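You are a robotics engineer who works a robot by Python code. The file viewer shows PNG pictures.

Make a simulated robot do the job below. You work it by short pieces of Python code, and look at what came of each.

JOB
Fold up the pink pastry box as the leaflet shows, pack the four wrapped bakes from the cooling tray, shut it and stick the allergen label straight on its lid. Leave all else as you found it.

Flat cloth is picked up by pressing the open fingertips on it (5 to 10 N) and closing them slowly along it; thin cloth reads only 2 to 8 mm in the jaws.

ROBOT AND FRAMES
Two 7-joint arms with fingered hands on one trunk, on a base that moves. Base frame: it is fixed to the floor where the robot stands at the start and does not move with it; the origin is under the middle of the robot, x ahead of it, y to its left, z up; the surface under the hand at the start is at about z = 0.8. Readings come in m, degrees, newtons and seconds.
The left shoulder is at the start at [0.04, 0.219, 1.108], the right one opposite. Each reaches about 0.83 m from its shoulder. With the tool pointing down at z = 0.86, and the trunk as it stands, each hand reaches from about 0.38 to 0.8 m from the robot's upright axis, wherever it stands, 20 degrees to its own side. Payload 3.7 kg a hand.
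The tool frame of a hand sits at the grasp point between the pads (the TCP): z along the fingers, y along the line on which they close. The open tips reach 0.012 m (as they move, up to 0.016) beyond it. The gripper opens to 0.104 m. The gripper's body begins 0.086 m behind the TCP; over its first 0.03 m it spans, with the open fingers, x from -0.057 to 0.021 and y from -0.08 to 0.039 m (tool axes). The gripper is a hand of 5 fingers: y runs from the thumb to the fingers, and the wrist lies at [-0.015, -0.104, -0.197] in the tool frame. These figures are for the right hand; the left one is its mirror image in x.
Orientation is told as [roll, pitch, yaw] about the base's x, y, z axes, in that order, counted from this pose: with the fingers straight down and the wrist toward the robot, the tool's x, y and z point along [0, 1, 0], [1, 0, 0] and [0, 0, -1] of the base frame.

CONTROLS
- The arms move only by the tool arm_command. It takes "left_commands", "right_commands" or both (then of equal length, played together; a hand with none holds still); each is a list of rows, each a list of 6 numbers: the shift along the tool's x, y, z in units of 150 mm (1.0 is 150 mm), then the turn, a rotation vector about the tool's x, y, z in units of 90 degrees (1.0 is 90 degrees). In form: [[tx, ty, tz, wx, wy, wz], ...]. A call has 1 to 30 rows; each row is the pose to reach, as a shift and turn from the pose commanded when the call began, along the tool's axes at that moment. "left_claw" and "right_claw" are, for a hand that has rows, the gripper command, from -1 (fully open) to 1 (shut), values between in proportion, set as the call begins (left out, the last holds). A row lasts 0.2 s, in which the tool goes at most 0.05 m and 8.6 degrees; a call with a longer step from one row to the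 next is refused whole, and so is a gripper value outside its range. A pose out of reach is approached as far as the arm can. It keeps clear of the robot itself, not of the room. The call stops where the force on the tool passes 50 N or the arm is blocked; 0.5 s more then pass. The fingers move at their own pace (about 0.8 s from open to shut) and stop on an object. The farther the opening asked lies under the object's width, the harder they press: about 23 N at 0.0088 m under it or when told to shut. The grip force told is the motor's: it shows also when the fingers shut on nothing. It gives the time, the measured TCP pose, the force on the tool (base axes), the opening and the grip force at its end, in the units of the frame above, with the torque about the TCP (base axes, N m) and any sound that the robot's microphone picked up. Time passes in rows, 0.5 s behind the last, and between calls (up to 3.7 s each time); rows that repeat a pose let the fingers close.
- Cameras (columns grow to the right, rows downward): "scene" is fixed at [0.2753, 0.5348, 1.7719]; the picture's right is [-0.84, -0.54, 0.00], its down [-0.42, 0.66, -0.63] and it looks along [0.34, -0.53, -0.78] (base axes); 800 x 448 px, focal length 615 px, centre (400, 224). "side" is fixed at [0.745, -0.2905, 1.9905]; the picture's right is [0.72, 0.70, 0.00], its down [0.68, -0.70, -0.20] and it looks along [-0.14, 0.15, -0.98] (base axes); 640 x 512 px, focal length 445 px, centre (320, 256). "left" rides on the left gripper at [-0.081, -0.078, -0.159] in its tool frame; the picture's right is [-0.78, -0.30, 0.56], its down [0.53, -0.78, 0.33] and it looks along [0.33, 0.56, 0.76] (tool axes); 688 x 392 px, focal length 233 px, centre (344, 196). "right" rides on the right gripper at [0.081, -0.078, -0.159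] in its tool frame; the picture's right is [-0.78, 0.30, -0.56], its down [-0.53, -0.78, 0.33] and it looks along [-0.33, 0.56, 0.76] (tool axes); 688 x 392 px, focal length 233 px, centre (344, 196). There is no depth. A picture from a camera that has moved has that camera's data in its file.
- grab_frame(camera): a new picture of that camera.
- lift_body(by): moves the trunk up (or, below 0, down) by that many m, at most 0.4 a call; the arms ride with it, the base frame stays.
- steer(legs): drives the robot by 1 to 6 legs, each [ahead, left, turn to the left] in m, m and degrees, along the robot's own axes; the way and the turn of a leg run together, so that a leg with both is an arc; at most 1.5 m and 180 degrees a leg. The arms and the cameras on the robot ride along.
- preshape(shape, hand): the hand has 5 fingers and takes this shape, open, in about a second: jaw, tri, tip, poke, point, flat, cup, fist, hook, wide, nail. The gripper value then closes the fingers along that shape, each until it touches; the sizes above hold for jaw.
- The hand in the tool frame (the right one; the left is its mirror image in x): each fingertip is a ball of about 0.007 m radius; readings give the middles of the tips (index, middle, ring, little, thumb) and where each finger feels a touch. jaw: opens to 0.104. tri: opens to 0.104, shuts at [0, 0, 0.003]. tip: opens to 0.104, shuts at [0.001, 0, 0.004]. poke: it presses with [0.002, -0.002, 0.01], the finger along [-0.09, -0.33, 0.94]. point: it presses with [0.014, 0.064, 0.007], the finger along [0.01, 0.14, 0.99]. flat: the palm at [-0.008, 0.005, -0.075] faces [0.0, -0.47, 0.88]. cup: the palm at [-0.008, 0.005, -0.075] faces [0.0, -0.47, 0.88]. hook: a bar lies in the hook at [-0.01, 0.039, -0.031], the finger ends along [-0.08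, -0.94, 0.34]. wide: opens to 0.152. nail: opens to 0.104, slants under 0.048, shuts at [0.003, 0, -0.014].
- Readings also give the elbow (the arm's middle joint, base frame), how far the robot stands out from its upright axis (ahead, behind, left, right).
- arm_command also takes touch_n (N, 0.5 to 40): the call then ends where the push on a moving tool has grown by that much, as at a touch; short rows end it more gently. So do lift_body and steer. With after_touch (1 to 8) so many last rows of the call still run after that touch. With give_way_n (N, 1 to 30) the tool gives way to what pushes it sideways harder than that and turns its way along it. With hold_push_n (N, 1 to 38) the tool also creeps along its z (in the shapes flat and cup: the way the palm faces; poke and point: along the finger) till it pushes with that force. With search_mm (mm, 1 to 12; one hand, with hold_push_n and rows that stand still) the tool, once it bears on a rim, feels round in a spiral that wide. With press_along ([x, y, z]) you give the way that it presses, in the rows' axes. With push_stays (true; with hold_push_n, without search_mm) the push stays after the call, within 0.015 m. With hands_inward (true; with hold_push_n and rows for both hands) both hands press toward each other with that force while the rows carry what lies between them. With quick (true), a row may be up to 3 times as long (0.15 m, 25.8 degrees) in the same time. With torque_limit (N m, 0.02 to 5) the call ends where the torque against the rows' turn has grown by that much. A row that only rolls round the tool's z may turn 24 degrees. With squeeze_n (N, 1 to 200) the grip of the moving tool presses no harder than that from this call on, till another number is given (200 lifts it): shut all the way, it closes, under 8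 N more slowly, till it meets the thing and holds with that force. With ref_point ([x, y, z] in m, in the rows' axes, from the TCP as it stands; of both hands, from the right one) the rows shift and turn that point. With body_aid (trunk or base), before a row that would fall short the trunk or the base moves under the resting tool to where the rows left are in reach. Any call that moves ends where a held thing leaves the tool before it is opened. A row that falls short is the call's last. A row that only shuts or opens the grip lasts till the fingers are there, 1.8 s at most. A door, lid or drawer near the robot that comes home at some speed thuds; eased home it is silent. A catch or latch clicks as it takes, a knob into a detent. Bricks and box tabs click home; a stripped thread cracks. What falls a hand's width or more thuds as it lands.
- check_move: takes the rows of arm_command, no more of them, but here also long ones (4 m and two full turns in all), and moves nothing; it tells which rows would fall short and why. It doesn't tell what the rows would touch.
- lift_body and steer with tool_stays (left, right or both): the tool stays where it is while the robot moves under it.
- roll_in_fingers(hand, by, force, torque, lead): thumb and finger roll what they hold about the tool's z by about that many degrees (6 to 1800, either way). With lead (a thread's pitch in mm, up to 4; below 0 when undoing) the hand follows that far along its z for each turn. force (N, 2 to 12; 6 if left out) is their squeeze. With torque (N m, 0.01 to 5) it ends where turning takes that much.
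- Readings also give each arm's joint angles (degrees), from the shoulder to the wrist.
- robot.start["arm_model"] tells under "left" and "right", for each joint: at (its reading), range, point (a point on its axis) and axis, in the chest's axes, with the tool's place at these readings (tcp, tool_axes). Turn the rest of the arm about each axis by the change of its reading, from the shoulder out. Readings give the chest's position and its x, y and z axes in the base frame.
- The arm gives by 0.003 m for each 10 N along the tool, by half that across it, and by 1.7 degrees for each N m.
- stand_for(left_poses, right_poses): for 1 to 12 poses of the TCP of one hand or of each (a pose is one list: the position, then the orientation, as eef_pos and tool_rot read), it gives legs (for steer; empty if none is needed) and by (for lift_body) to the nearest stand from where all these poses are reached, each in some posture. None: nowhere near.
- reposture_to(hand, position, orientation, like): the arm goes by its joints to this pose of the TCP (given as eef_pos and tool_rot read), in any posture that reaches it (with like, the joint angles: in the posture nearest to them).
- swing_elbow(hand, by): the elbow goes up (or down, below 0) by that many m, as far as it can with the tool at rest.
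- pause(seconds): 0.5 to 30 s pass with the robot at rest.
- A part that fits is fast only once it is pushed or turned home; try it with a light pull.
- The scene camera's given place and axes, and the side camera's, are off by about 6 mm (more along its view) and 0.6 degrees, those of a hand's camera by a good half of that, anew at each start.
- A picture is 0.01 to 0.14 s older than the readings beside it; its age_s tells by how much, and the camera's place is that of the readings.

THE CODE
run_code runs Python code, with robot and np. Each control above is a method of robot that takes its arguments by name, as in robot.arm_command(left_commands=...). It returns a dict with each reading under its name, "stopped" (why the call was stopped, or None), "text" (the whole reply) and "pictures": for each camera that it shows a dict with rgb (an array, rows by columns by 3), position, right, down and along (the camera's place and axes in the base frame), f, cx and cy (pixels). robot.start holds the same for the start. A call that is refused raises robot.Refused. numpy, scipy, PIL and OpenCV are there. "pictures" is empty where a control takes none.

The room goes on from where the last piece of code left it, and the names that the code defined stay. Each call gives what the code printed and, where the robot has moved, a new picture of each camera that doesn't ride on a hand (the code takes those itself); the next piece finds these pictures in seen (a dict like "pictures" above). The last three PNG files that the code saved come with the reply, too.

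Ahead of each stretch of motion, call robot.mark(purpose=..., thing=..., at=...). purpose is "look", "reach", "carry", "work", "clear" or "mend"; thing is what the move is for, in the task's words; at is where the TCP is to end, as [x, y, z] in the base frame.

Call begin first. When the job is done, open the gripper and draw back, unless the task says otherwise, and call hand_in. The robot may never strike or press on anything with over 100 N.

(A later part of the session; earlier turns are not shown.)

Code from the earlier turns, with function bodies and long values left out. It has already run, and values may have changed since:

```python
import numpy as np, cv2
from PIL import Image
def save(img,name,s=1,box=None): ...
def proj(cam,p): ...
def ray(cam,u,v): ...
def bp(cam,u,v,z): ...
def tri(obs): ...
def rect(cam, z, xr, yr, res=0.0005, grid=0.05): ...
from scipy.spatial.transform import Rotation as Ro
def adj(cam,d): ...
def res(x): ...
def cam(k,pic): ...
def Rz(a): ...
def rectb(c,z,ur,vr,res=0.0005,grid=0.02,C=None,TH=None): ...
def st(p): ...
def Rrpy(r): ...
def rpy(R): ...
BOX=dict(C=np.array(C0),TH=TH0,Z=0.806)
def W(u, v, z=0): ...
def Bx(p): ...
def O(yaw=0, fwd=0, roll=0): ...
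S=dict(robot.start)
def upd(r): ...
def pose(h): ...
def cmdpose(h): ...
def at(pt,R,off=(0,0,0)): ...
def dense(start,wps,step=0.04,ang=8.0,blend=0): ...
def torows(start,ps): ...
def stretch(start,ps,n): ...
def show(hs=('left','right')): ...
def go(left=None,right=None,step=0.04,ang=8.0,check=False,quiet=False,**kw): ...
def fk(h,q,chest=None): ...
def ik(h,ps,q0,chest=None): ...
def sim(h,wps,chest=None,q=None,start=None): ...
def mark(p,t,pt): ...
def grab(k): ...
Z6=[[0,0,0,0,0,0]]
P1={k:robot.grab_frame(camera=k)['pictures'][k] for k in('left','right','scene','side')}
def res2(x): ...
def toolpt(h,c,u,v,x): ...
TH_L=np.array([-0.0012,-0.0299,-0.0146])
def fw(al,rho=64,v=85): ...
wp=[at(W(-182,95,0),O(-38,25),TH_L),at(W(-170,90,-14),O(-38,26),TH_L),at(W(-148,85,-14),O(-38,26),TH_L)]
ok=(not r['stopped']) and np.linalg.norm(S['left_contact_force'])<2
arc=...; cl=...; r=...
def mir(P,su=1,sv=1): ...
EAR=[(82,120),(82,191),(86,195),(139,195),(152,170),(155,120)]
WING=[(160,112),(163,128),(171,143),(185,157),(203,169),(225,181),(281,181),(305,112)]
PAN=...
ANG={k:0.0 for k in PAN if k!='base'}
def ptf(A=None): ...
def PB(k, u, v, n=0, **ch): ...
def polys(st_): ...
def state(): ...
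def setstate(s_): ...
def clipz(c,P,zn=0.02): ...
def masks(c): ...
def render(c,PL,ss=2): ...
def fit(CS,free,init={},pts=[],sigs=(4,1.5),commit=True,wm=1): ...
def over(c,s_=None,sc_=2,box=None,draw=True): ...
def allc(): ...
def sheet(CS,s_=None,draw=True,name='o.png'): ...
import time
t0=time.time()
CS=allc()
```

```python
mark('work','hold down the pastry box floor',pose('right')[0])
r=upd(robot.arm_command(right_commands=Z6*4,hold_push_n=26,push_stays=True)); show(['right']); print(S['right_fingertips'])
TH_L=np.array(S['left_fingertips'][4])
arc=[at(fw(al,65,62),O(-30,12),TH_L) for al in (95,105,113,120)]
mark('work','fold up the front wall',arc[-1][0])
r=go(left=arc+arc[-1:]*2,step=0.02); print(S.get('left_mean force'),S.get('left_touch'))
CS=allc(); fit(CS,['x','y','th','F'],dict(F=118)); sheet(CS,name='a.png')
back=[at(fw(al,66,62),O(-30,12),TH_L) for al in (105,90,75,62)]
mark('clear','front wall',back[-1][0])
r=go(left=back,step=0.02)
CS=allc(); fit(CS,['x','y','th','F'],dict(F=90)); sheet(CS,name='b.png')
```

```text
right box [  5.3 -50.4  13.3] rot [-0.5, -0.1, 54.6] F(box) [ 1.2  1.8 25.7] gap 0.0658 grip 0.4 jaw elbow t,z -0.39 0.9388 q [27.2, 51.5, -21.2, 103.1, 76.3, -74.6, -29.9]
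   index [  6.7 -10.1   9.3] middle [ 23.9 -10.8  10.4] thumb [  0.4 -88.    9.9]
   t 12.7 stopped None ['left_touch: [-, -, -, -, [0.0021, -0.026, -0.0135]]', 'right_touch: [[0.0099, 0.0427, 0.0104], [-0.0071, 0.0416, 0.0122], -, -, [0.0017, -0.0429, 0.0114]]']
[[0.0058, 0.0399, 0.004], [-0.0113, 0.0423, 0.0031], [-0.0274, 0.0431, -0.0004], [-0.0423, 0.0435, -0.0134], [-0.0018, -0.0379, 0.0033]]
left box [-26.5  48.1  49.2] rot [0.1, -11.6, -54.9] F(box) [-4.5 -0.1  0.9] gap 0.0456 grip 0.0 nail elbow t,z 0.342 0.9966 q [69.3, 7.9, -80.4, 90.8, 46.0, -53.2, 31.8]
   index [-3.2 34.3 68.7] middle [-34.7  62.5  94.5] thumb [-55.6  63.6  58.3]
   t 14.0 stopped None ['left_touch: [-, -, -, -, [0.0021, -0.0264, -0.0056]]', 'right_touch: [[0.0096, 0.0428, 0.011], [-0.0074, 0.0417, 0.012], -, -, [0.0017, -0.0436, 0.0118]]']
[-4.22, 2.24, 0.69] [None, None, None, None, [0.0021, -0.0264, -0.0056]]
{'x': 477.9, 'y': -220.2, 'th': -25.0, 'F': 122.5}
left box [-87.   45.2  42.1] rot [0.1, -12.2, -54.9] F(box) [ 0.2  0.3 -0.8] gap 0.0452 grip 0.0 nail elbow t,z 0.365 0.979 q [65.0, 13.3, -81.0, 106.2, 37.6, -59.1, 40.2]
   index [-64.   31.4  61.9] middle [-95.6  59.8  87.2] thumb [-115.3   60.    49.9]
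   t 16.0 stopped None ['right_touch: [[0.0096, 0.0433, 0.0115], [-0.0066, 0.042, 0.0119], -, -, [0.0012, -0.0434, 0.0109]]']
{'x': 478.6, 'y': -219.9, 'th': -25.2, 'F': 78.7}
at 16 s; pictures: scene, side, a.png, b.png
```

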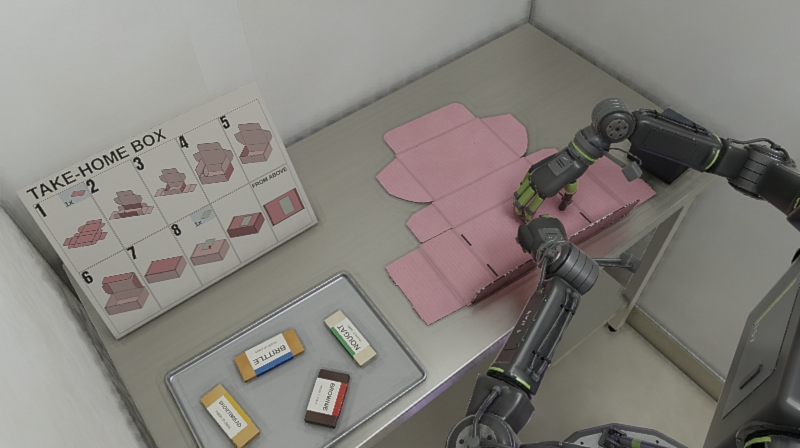

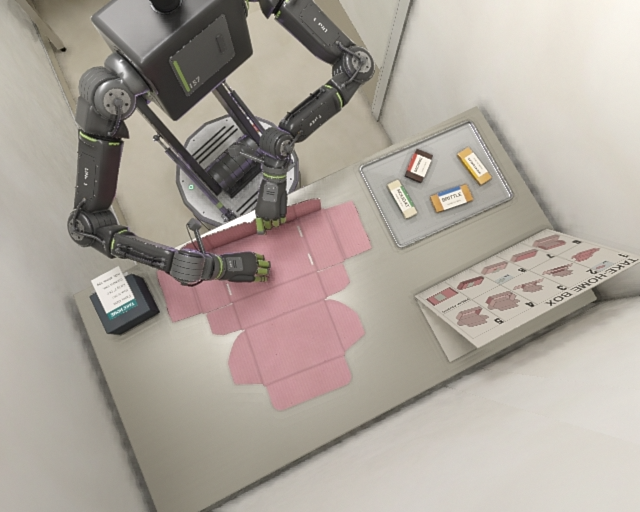

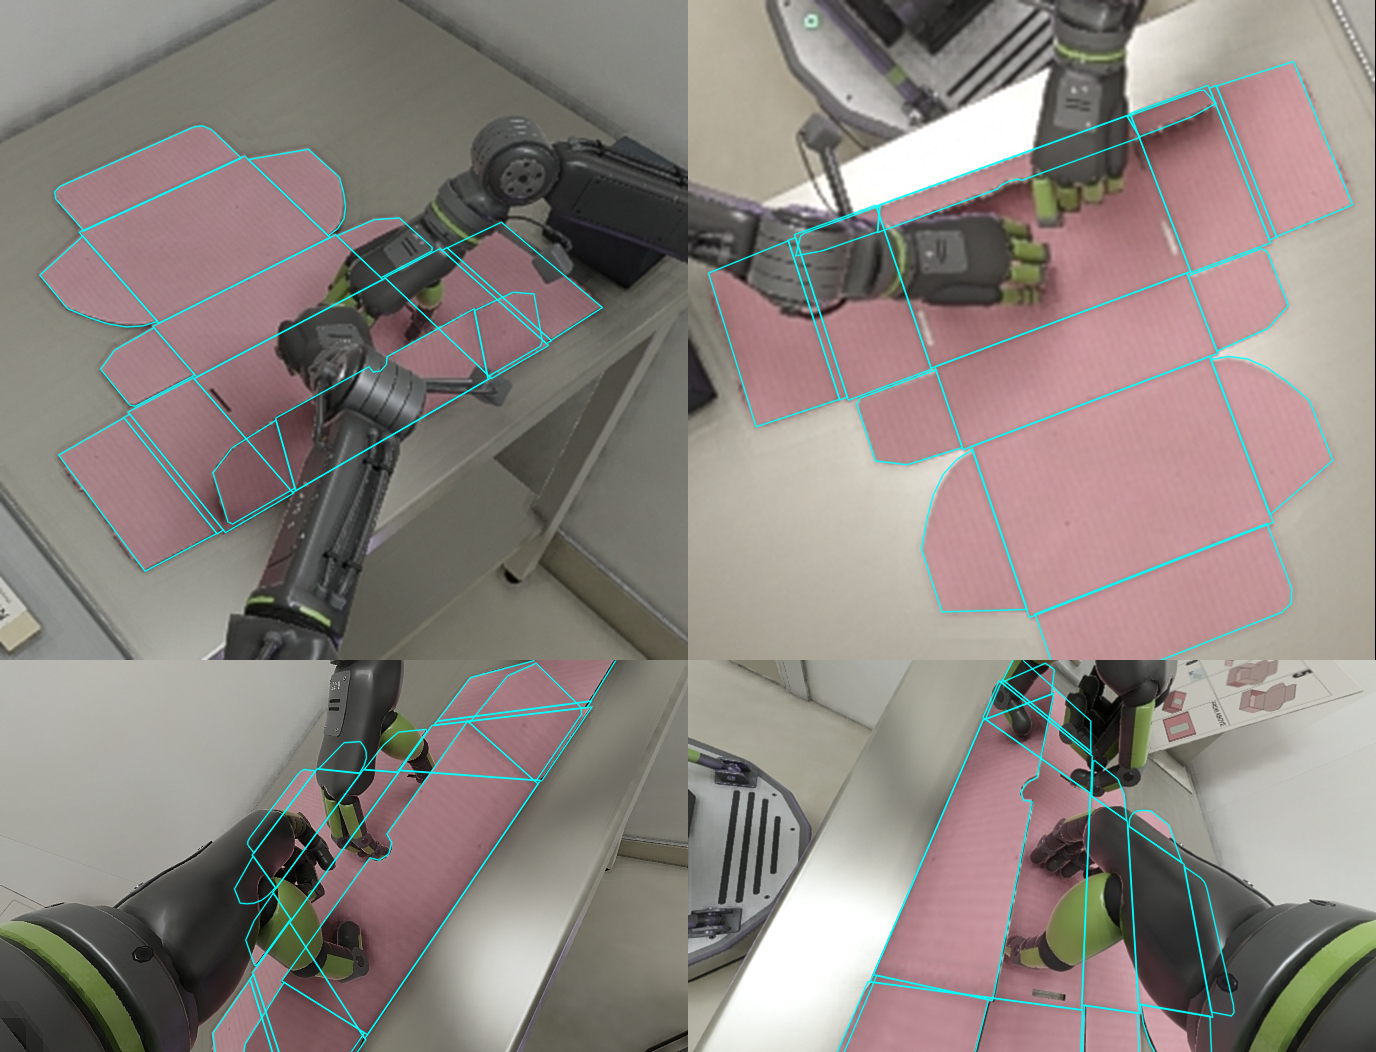

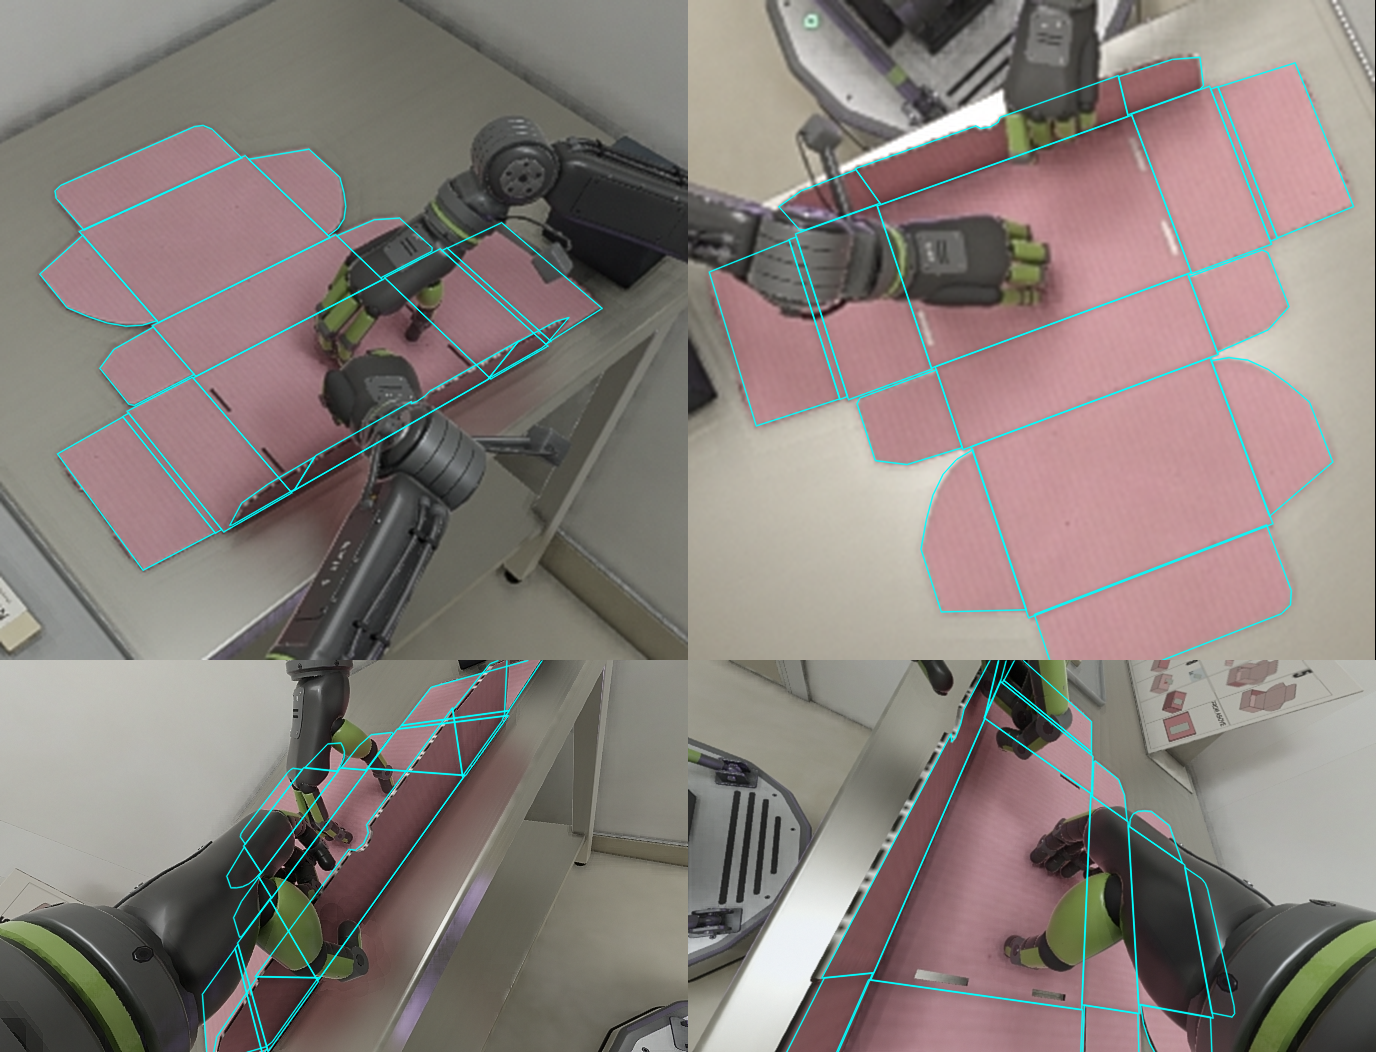

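```python
arc=[at(fw(al,65,66),O(-30,12),TH_L) for al in (85,105,118,126,131)]
mark('work','fold up the front wall',arc[-1][0])
r=go(left=arc+arc[-1:]*2,step=0.025); print(S.get('left_mean force'),S.get('left_touch'))
CS=allc(); fit(CS,['x','y','th','F'],dict(F=132)); 
save(over(CS['right'],None,7,(300,0,460,130),False),'a.png')
back=[at(fw(al,66,66),O(-30,12),TH_L) for al in (115,98,80)]+[at(W(-103,72,98),O(-32,12),TH_L),at(W(-90,110,125),O(-40,12),TH_L)]
mark('clear','front wall',back[-1][0])
r=go(left=back,step=0.03)
CS=allc(); fit(CS,['x','y','th','F'],dict(F=90)); sheet(CS,name='b.png')
```

```text
left box [-15.1  50.3  46.4] rot [-0.1, -12.0, -55.3] F(box) [-5.7 -1.3  0.9] gap 0.0457 grip 0.1 nail elbow t,z 0.337 0.9991 q [69.6, 7.1, -80.5, 87.5, 47.9, -50.9, 29.1]
   index [ 7.9 36.5 66.1] middle [-23.5  65.1  91.5] thumb [-44.9  65.9  55.2]
   t 17.7 stopped None ['left_touch: [-, -, -, -, [0.0019, -0.0261, -0.0058]]', 'right_touch: [[0.0087, 0.0431, 0.0105], [-0.0076, 0.0421, 0.0116], -, -, [0.0023, -0.0432, 0.0115]]']
[-4.66, 1.76, 1.33] [None, None, None, None, [0.0019, -0.0261, -0.0058]]
{'x': 478.5, 'y': -219.7, 'th': -25.0, 'F': 134.8}
left box [-65.3  91.4 116.1] rot [0.1, -12.1, -65.1] F(box) [ 0.4 -0.1  0.8] gap 0.0458 grip 0.0 nail elbow t,z 0.399 1.0388 q [75.3, 19.1, -75.9, 101.0, 64.9, -53.9, 16.8]
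   index [-45.1  73.7 135.9] middle [-71.2 107.3 161.2] thumb [-91.3 111.9 124. ]
   t 19.6 stopped None ['right_touch: [[0.0098, 0.0434, 0.0112], [-0.0071, 0.0412, 0.0114], -, -, [0.002, -0.0434, 0.0106]]']
{'x': 479.3, 'y': -220.2, 'th': -25.1, 'F': 88.4}
at 20 s; pictures: scene, side, a.png, b.png
```

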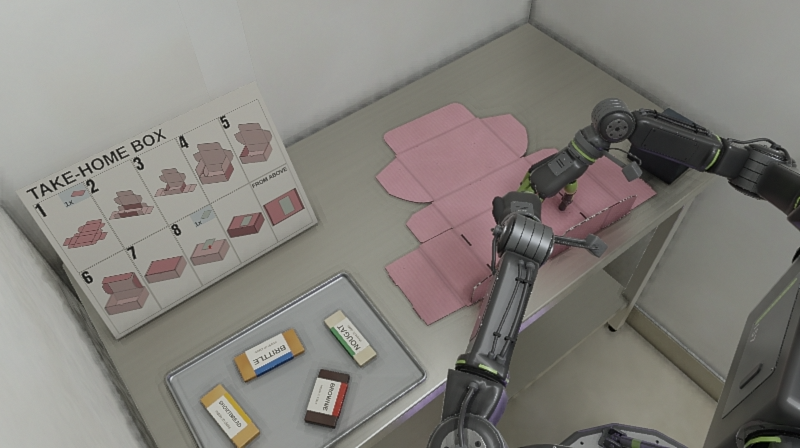

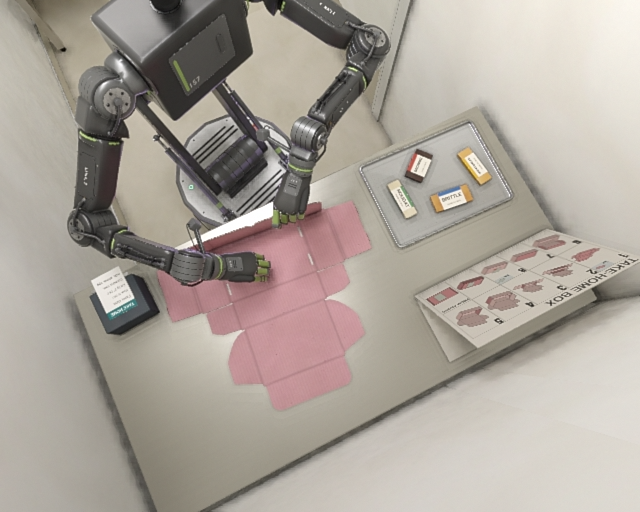

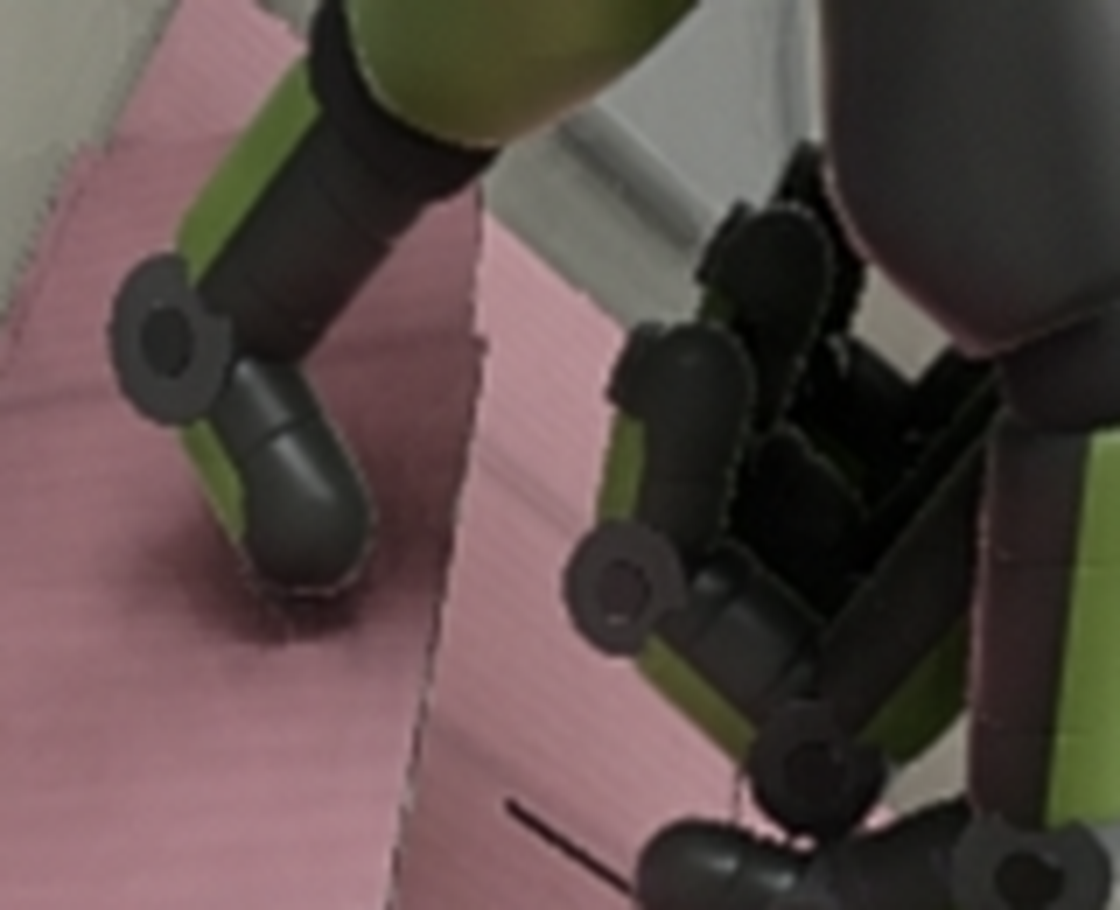

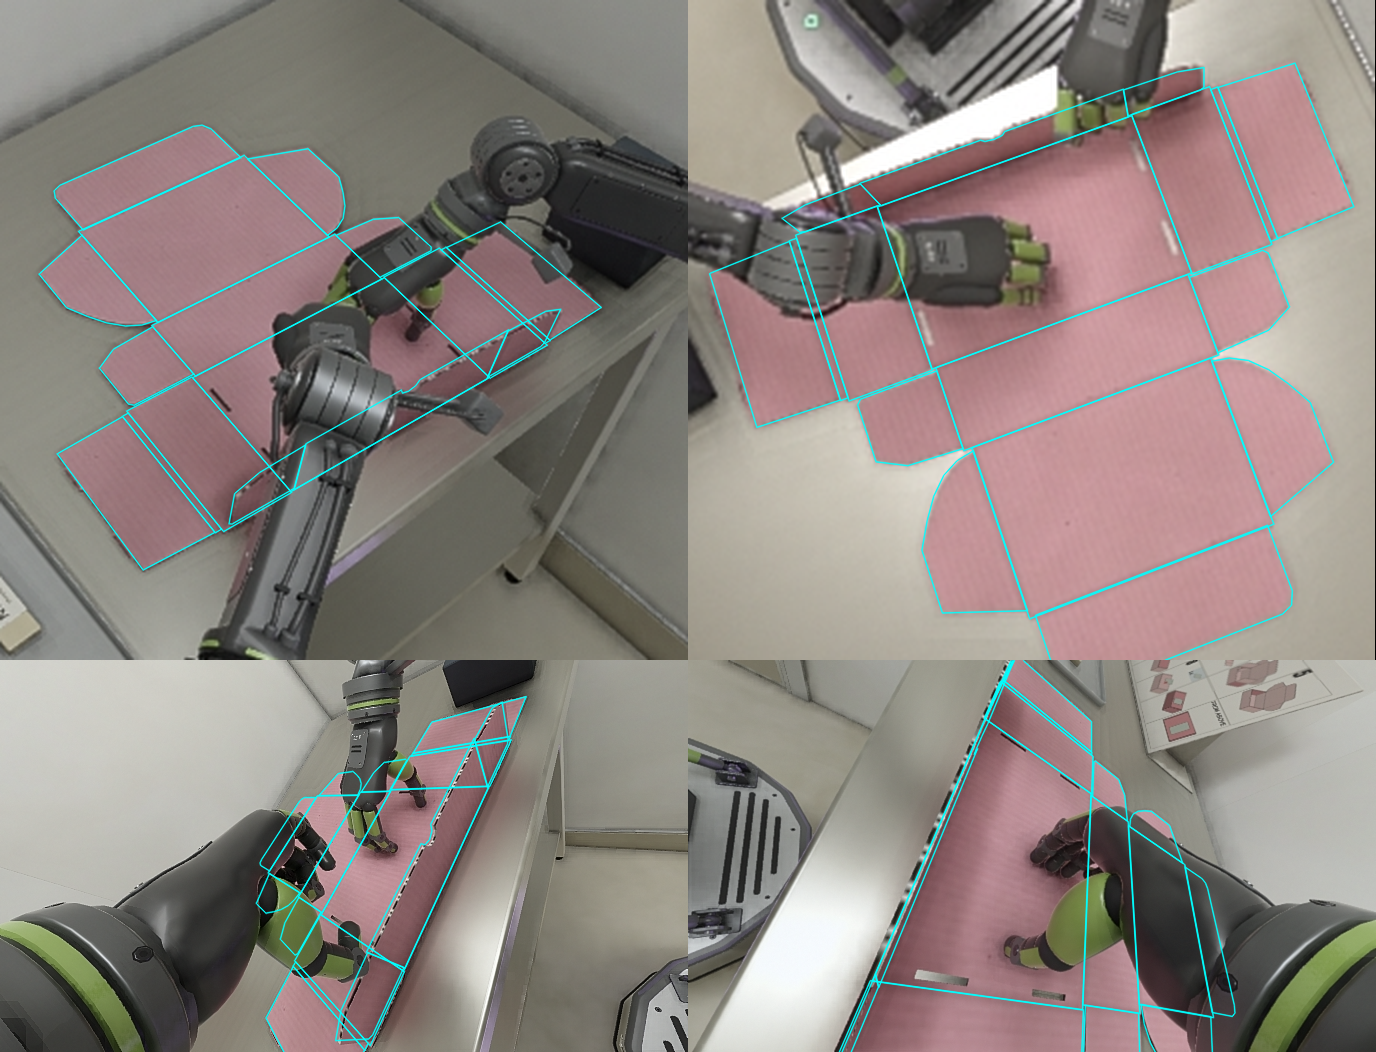

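```python
p,R=cmdpose('right'); pb=Bx(p); Rrel=Rz(BOX['TH']).T@R
old=dict(BOX); BOX.update(C=np.array([0.445,-0.205]),TH=np.radians(-12))
tg=(W(*pb),Rz(BOX['TH'])@Rrel); BOX.update(old)
mark('carry','pink pastry box',tg[0])
r=go(right=[tg],step=0.01,ang=2.5,hold_push_n=18)
CS=allc(); fit(CS,['x','y','th'],dict(x=447,y=-206,th=-14),sigs=(6,1.5)); sheet(CS)
upd(robot.preshape(shape='flat',hand='left')); print(S['left_fingertips'],S['left_finger_gap']); show()
```

```text
right box [-17.6 -48.5  12. ] rot [-1.3, -0.4, 67.7] F(box) [ 6.8  1.8 18. ] gap 0.0682 grip 0.1 jaw elbow t,z -0.393 0.9371 q [26.9, 52.0, -21.8, 104.0, 82.7, -77.6, -41.8]
   index [-24.3  -5.4   8. ] middle [-7.2 -6.1  9.3] thumb [ -8.6 -90.3   9.7]
   t 21.2 stopped None ['right_touch: [[0.0081, 0.0457, 0.0107], [-0.0067, 0.0416, 0.0109], -, -, [-0.0034, -0.047, 0.0106]]']
{'x': 477.6, 'y': -219.2, 'th': -25.0}
[[-0.0101, 0.094, -0.0226], [0.0107, 0.103, -0.0156], [0.0329, 0.0928, -0.019], [0.0557, 0.0652, -0.0254], [-0.0495, 0.0516, -0.0452]] 0.0959
left box [-62.1  90.5 115.4] rot [0.0, -12.1, -65.1] F(box) [ 0.2 -0.1  0.6] gap 0.0959 grip 0.0 flat elbow t,z 0.396 1.0364 q [75.3, 19.0, -75.9, 100.9, 64.8, -54.0, 16.9]
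   index [ -1.9  26.6 157.2] middle [ 19.3  35.9 152.2] thumb [-62.6  26.2 170.4]
right box [-15.5 -49.7  11.8] rot [-1.2, -0.5, 67.7] F(box) [ 6.2  1.  19.2] gap 0.0686 grip 0.7 jaw elbow t,z -0.391 0.9387 q [26.9, 52.0, -21.8, 104.0, 82.8, -77.6, -41.7]
   index [-22.2  -6.5   7.9] middle [-5.  -7.2  9.1] thumb [ -7.9 -91.6   9.5]
   t 22.1 stopped None ['right_touch: [[0.0073, 0.0459, 0.0105], [-0.0069, 0.0412, 0.0114], -, -, [-0.0028, -0.0465, 0.0107]]']
at 22 s; pictures: scene, side, o.png
```

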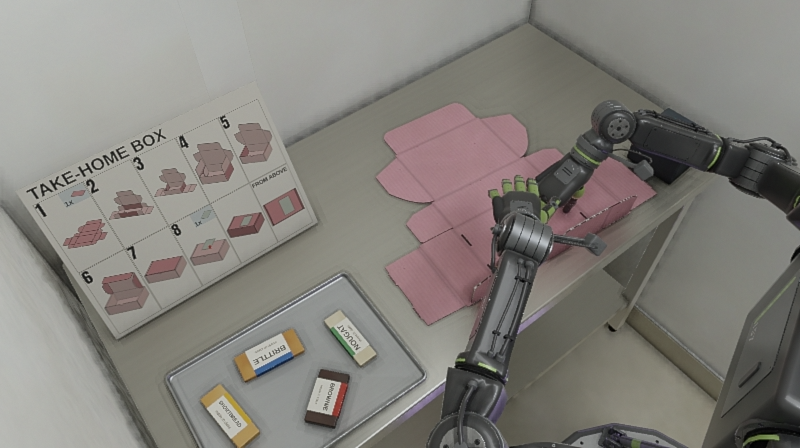

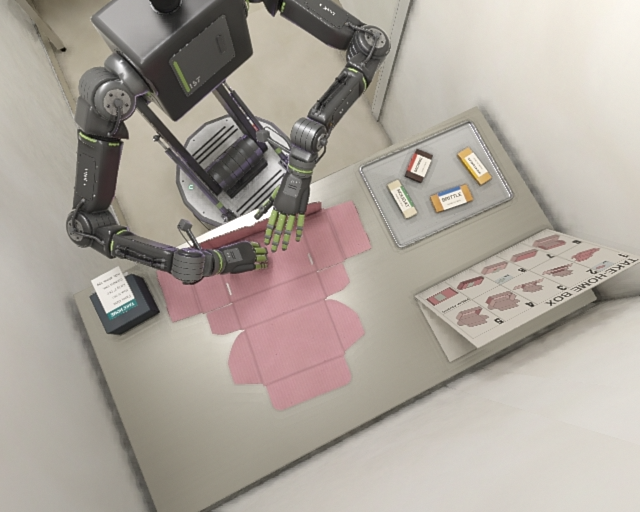

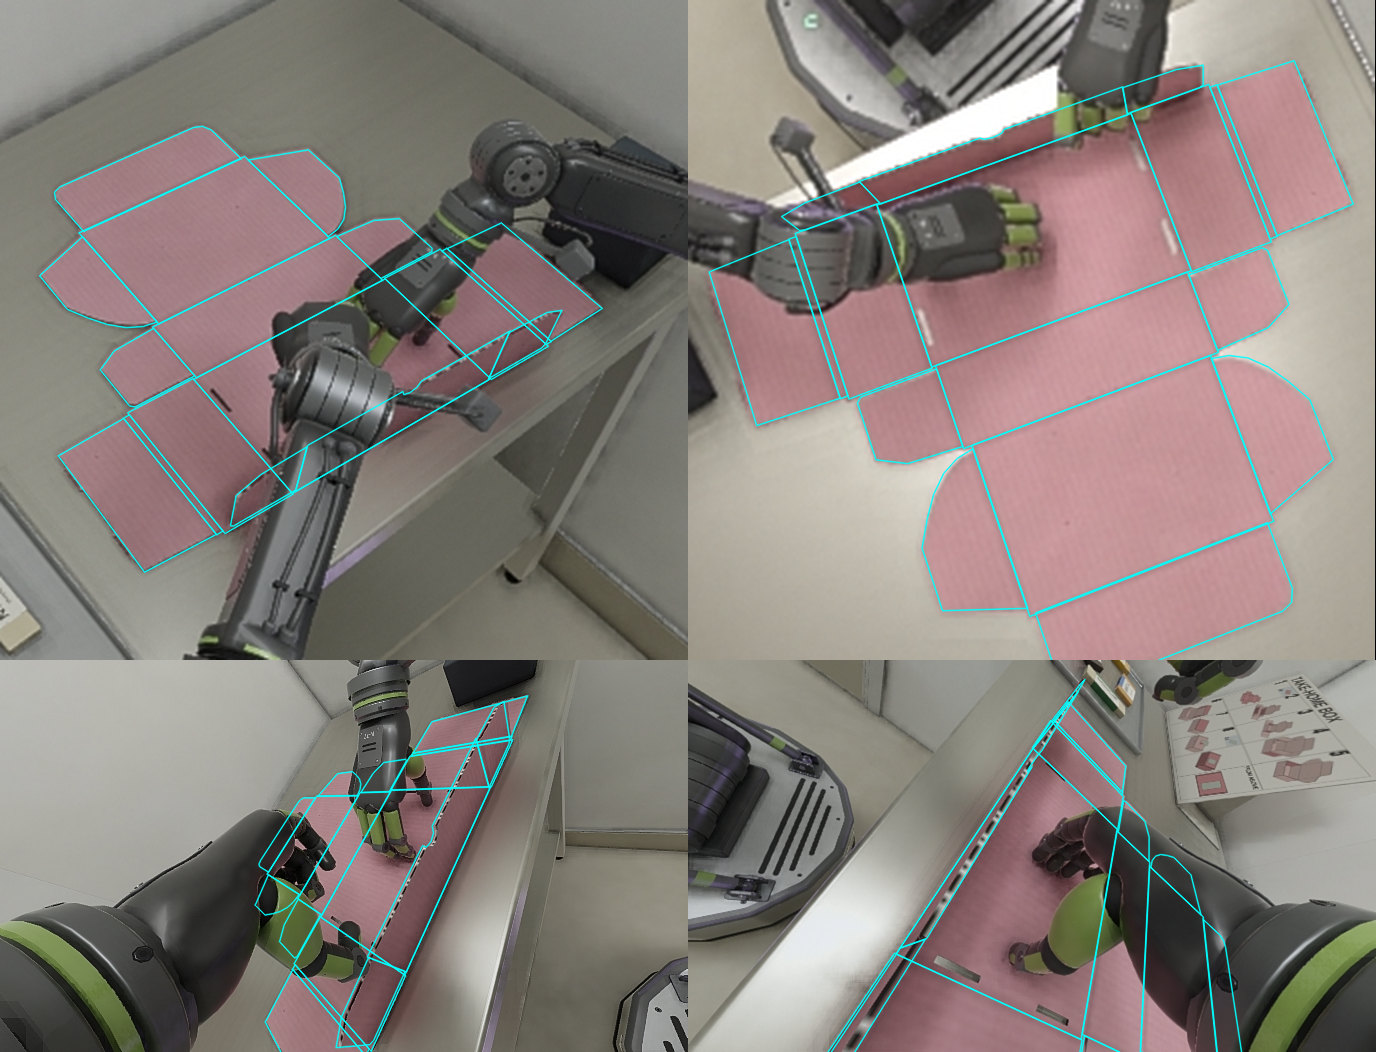

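```python
BOX.update(C=np.array([0.4782,-0.2197]),TH=np.radians(-25.1))
FT_L=np.array(S['left_fingertips'])
wr=[(W(-10,-55,60),O(75)),(W(40,-90,130),O(40)),(W(150,-130,110),O(0))]
wl=[(W(-62,130,125),O(-50,14)),(W(-70,190,125),O(-65,16))]
mark('reach','pastry box lid',wr[-1][0])
r=go(left=wl,right=wr,right_claw=0.12)
r=upd(robot.steer(legs=[[0.065,0.055,-13]])); print(r['text'][-420:])
upd(robot.preshape(shape='nail',hand='right')); print(S['right_fingertips'],S['right_finger_gap'])
show(); CS=allc(); fit(CS,['x','y','th','F']); sheet(CS)
```

```text
left box [-62.3  98.5 117.2] rot [0.0, -12.2, -67.7] F(box) [0.2 1.3 0.6] gap 0.0959 grip 0.1 flat elbow t,z 0.404 1.0369 q [75.4, 20.5, -75.2, 100.2, 69.2, -53.0, 11.3]
   index [ -4.2  30.  162.3] middle [ 18.2  38.9 158.3] thumb [-58.1  37.7 175.4]
right box [-18.3 -54.6  28.2] rot [0.5, -0.3, 59.3] F(box) [ 0.1  0.4 -0.1] gap 0.0427 grip 0.2 jaw elbow t,z -0.395 0.9439 q [26.1, 54.1, -20.1, 107.8, 80.9, -76.4, -30.7]
   index [-21.3 -24.7  24.3] middle [ -4.5 -25.9  23.3] thumb [-19.7 -85.   25.4]
   t 23.1 stopped stopped in row 3 (right hand): the held thing left the tool; the commanded pose is now the measured one []
.0433, 0.0331, -0.0124], [-0.0007, -0.031, 0.0021]]
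right_joint angles: [26.1, 54.1, -20.1, 107.8, 81.0, -76.4, -30.7]
right_elbow: [0.0988, -0.4429, 0.9447]
trunk travel left (down, up): [-0.346, 0.126]
robot x, y, heading: [0.0725, 0.0473, -13.2]
stands out: [0.55, 0.376, 0.375, 0.552]
chest position: [0.0723, 0.0464, 1.1081]
chest axes: [[0.9738, -0.2275, -0.0018], [0.2275, 0.9738, 0.0014], [0.0015, -0.0018, 1.0]]
[[-0.0005, 0.0567, 0.0032], [-0.0093, -0.0047, -0.0441], [-0.0242, -0.007, -0.051], [-0.0371, -0.0094, -0.0555], [0.0, -0.0591, 0.0017]] 0.1026
left box [ -6.3  64.2 116.9] rot [0.0, -12.1, -80.7] F(box) [-0.5 -0.6 -0.7] gap 0.0959 grip 0.1 flat elbow t,z 0.41 1.0373 q [75.4, 20.5, -75.2, 100.1, 69.2, -52.9, 11.1]
   index [ 34.9 -15.7 161.9] middle [ 58.7 -12.  157.8] thumb [-15.9   3.9 175. ]
right box [  2.1 -95.7  26.8] rot [0.4, -0.3, 46.2] F(box) [-1.5 -0.3  0.7] gap 0.1026 grip 0.0 nail elbow t,z -0.387 0.9447 q [26.1, 54.1, -20.1, 107.9, 80.9, -76.4, -30.7]
   index [ 20.8 -42.2  23.9] middle [   9.6 -103.5   70.8] thumb [ -16.8 -151.7   24.8]
   t 25.9 stopped None []
{'x': 477.7, 'y': -220.9, 'th': -24.8, 'F': 89.4}
at 26 s; pictures: scene, side, o.png
```

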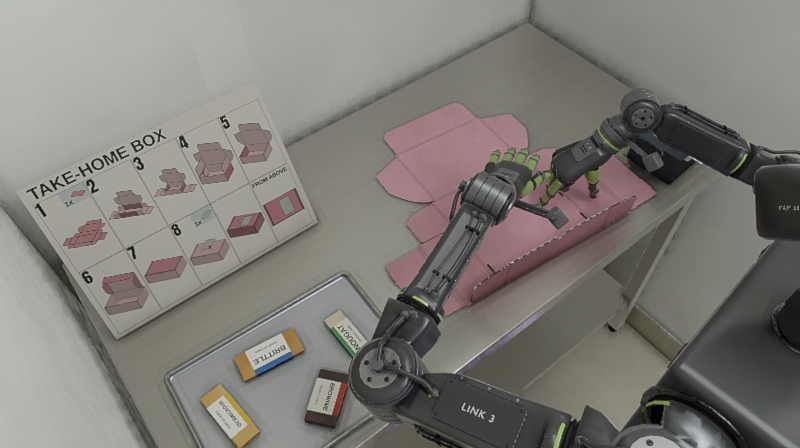

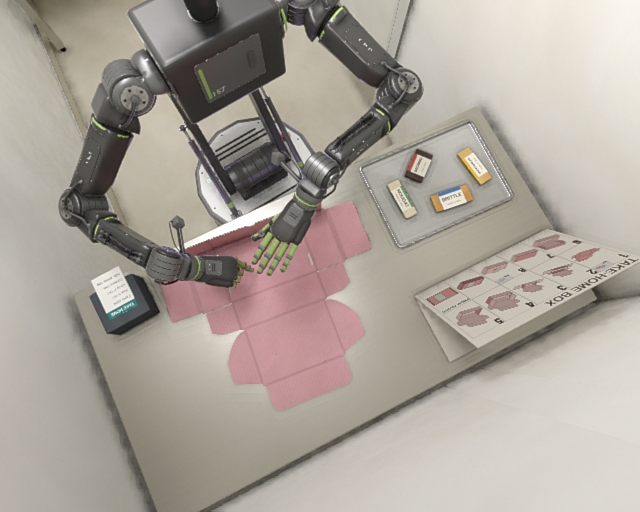

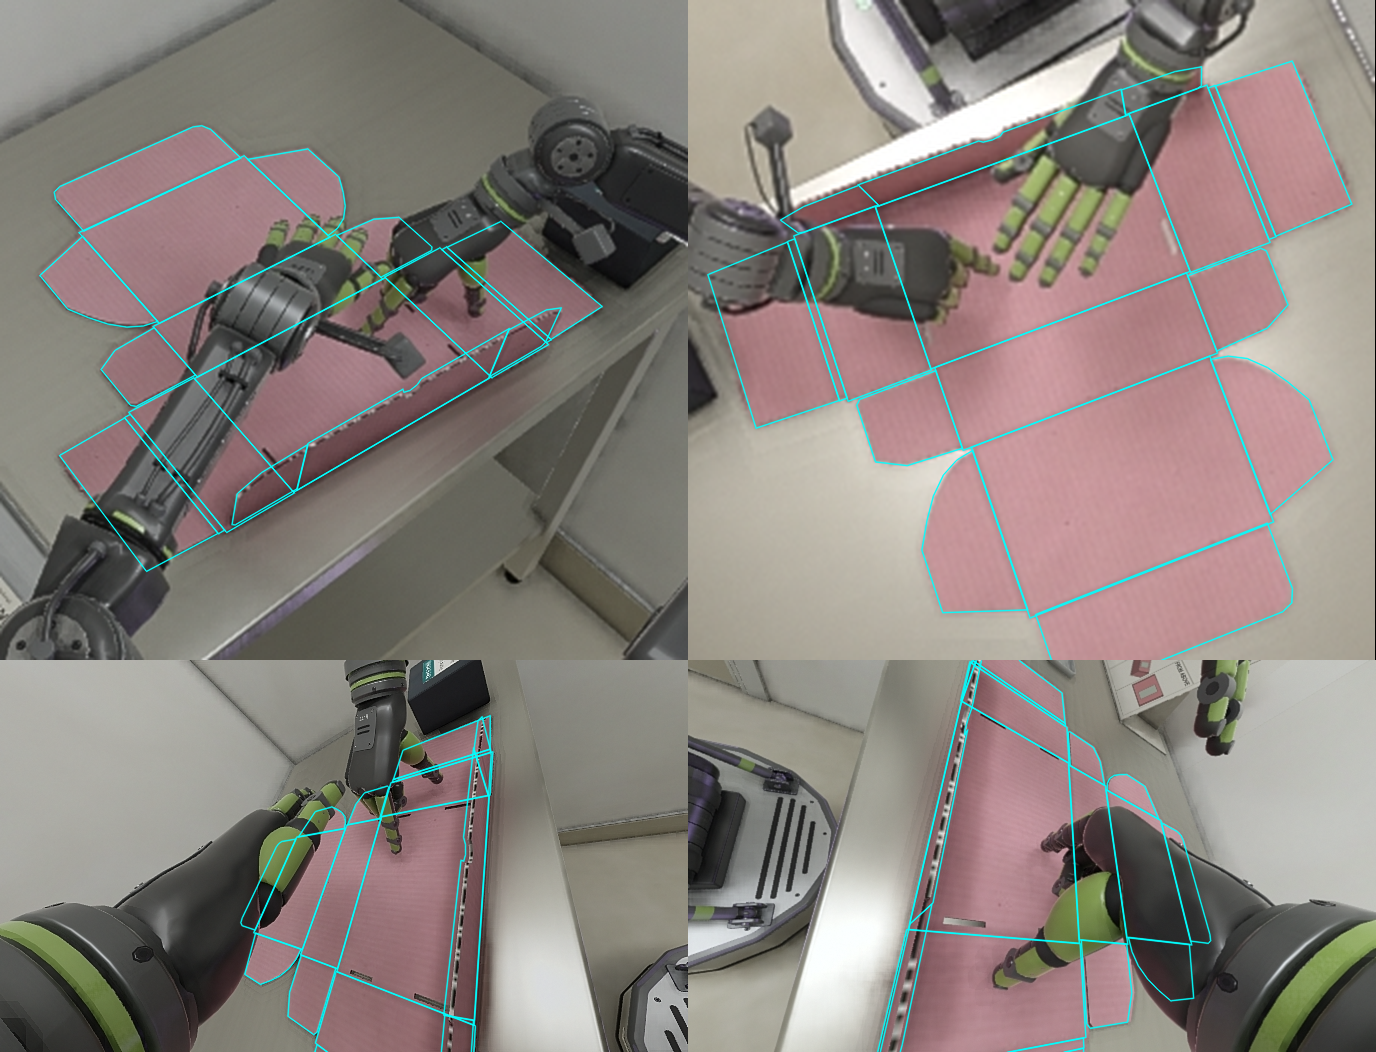

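```python
class Stop(Exception): pass
def must(r):
    if r['stopped']: raise Stop(r['stopped'])
    return r
NI_R=np.array([0.0004,0.027,-0.0044])
Rl=O(-88,20,3); pinL=lambda z: at(W(-1,85,z),Rl,FT_L[1])
wl=[at(W(20,40,120),O(-72,16,2),FT_L[1]),pinL(55),pinL(22)]
Rr=O(-17,-6)
wr=[(W(60,-115,70),O(45)),at(W(230,-140,55),O(5,-3),NI_R),at(W(304,-141,14),Rr,NI_R)]
go(left=wl,right=wr,check=True); sim('left',wl); sim('right',wr)
mark('reach','pastry box lid',wr[-1][0])
must(go(left=wl,right=wr,right_claw=0.12)); print(S['right_fingertips'])
CS=allc(); fit(CS,['x','y','th']); save(over(CS['right']),'a.png'); save(over(CS['left']),'b.png')
```

```text
13 rows: every row is in reach
left fingertips at the last pose, as now bent (base frame): [[0.493, -0.125, 0.83], [0.511, -0.144, 0.829], [0.535, -0.143, 0.831], [0.564, -0.128, 0.837], [0.482, -0.072, 0.836]]
right fingertips at the last pose, as now bent (base frame): [[0.715, -0.495, 0.807], [0.668, -0.464, 0.86], [0.655, -0.475, 0.867], [0.646, -0.483, 0.873], [0.629, -0.418, 0.82]]
left [ 66.  30. -70.  97.  90. -50. -28.] err 0.0 elbow [0.45 0.33 1.  ] t 0.46
left [ 56.  28. -62.  78. 109. -62. -70.] err 0.0 elbow [0.43 0.33 0.95] t 0.45
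left [ 53.  27. -63.  75. 109. -62. -74.] err 0.0 elbow [0.42 0.32 0.94] t 0.44
right [ 33.  53. -19. 105.  68. -78.  -7.] err 0.0 elbow [ 0.12 -0.44  0.95] t -0.38
right [ 52.  36. -29.  73.  38. -79.  18.] err 0.0 elbow [ 0.23 -0.4   0.96] t -0.30
right [ 69.  19. -35.  30.  24. -67.  31.] err 0.0 elbow [ 0.32 -0.33  1.02] t -0.21
left box [-13.7 175.8 -27.3] rot [3.1, -19.9, -112.8] F(box) [-0.3 -0.6  0.5] gap 0.0959 grip 0.0 flat elbow t,z 0.445 0.9458 q [54.7, 28.1, -65.9, 76.2, 111.4, -59.5, -74.5]
   index [-23.3  93.   28.8] middle [-1.  83.2 27.3] thumb [-55.6 135.5  34.8]
right box [ 276.6 -131.3   10.9] rot [-0.1, 6.2, -41.9] F(box) [ 0.  -1.  -0.3] gap 0.0461 grip 0.2 nail elbow t,z -0.216 1.0104 q [67.8, 20.0, -33.8, 34.2, 23.0, -68.7, 31.5]
   index [ 306.6 -139.1   21.7] middle [ 276.4 -140.4   57.9] thumb [ 249.2 -121.8   29.6]
   t 29.6 stopped None []
[[0.0014, 0.0296, -0.0141], [-0.0088, -0.0026, -0.047], [-0.0254, -0.0066, -0.056], [-0.037, -0.008, -0.0628], [0.001, -0.0309, -0.0155]]
{'x': 478.5, 'y': -219.2, 'th': -24.9}
at 30 s; pictures: scene, side, a.png, b.png
```

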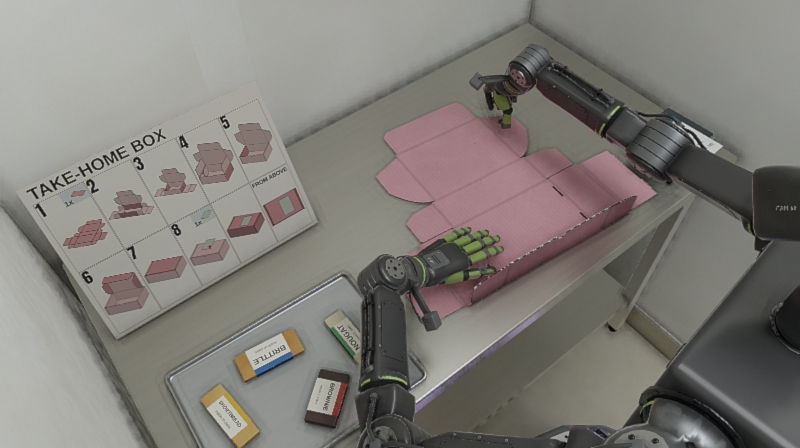

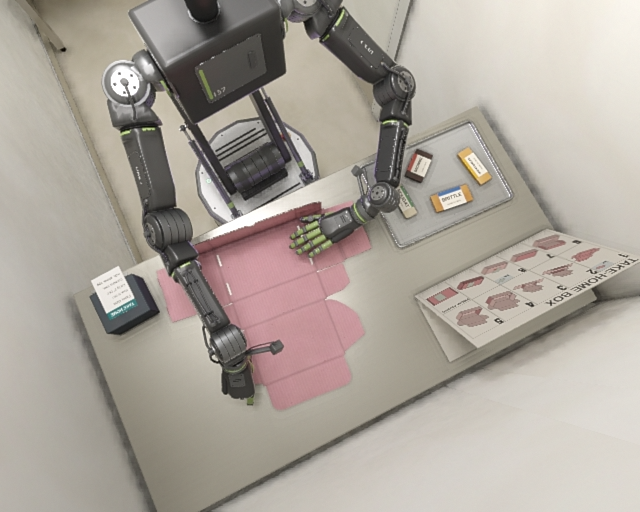

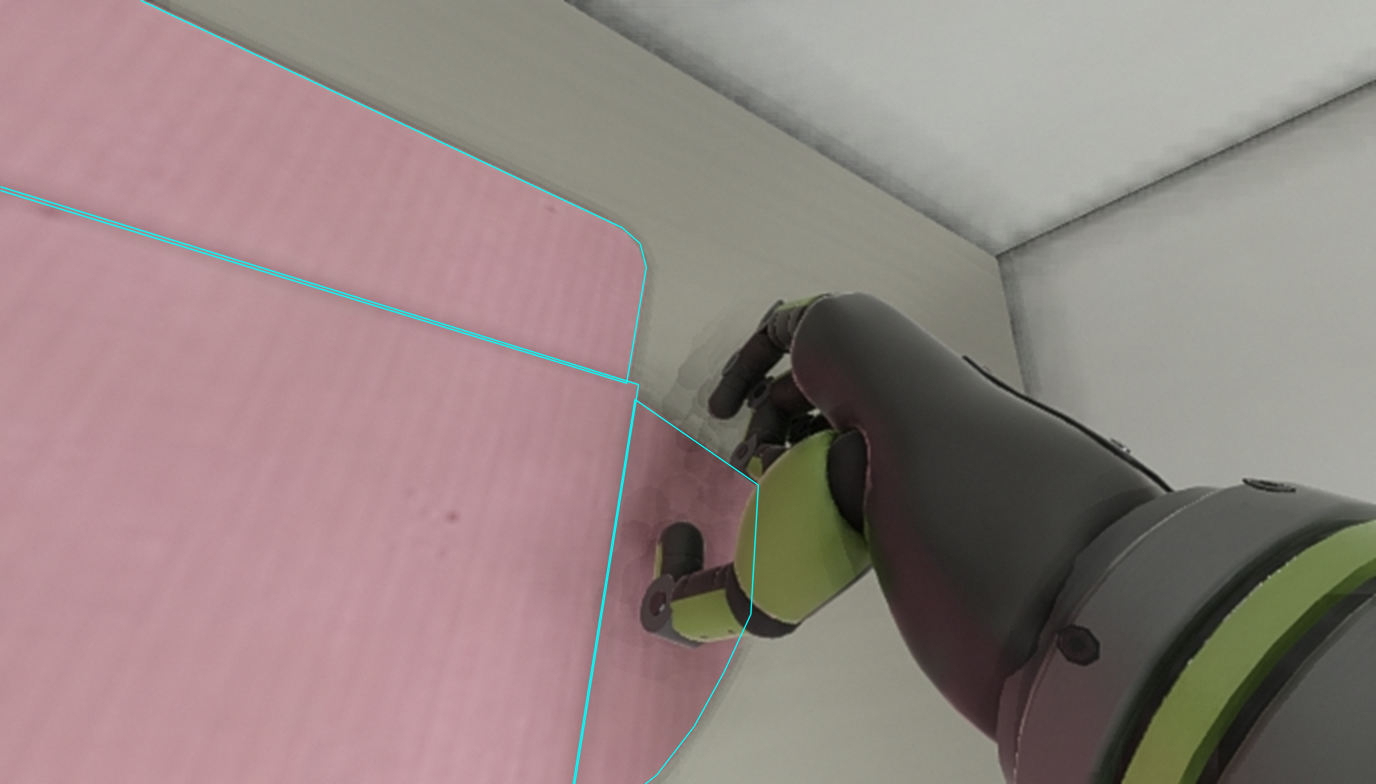

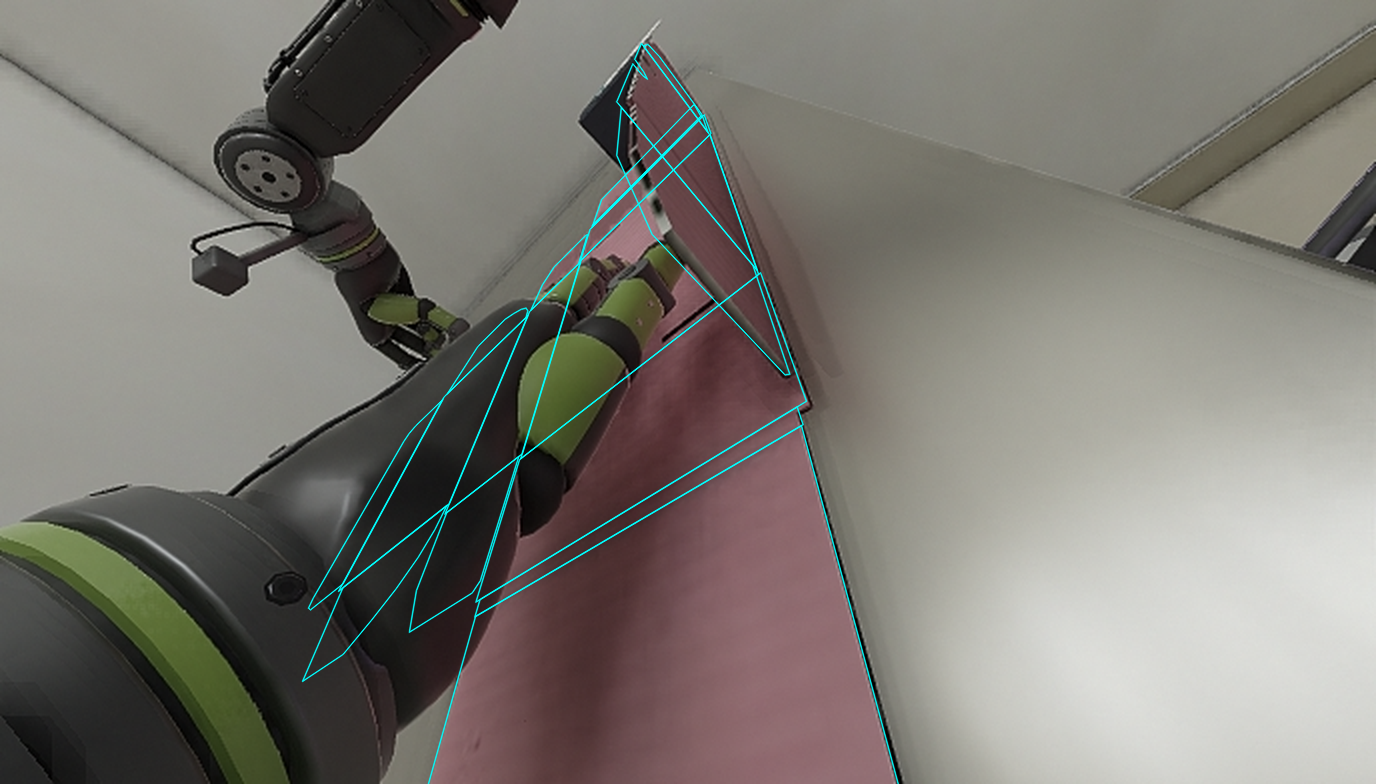

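```python
mark('work','hold down the pastry box floor',pinL(7)[0])
r=go(left=[pinL(2)],step=0.008,touch_n=3)
def hold(h,n,rows=4):
    R=cmdpose(h)[1]
    r=upd(robot.arm_command(**{h+'_commands':Z6*rows},hold_push_n=n,push_stays=True,press_along=[float(x) for x in R.T@[0,0,-1]])); show([h]); return r
hold('left',20,6); print(S['left_fingertips'])
mark('reach','pastry box lid',at(W(303,-141,-2),Rr,NI_R)[0])
r=go(right=[at(W(303,-141,-6),Rr,NI_R)],step=0.005,touch_n=2.5)
CS=allc(); save(over(CS['right'],None,6,(290,140,440,300)),'a.png')
```

```text
left box [-16.4 176.7 -48.6] rot [3.2, -20.0, -112.7] F(box) [0.8 0.8 0. ] gap 0.0959 grip 0.1 flat elbow t,z 0.443 0.9392 q [52.7, 27.4, -65.5, 73.9, 111.3, -59.4, -77.5]
   index [-25.7  93.9   7.6] middle [-3.5 84.3  6.8] thumb [-58.1 136.3  13.5]
   t 31.5 stopped None ['left_touch: [-, [0.0105, 0.1041, -0.0139], -, -, -]']
left box [-16.7 173.4 -56.8] rot [3.2, -23.0, -112.8] F(box) [-1.5  0.8 18.9] gap 0.0 grip 0.2 flat elbow t,z 0.434 0.9286 q [50.4, 25.9, -63.4, 70.4, 113.8, -60.2, -82.4]
   index [-27.7  93.2   5.7] middle [-4.3 83.1  6.9] thumb [-59.4 136.9   7.3]
   t 33.2 stopped None ['left_touch: [[-0.0116, 0.0965, -0.0236], [0.0102, 0.1055, -0.0181], [0.0321, 0.0956, -0.0205], -, [-0.0442, 0.0553, -0.0413]]']
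[[-0.0125, 0.0978, -0.0271], [0.0103, 0.1083, -0.0227], [0.0329, 0.0992, -0.025], [0.055, 0.0749, -0.0349], [-0.0414, 0.0571, -0.0478]]
right box [ 276.5 -133.9   -4.6] rot [0.0, 6.1, -41.9] F(box) [ 0.4 -0.2 -0.3] gap 0.0461 grip 0.0 nail elbow t,z -0.206 1.0105 q [68.1, 18.5, -33.9, 29.4, 22.7, -65.1, 30.8]
   index [ 306.5 -141.6    6.3] middle [ 276.2 -143.1   42.4] thumb [ 248.9 -124.5   14.1]
   t 35.3 stopped None ['left_touch: [[-0.0122, 0.0944, -0.0205], [0.0099, 0.1051, -0.0153], [0.032, 0.0951, -0.0184], -, [-0.0443, 0.0547, -0.0402]]']
at 35 s; pictures: scene, side, a.png
```

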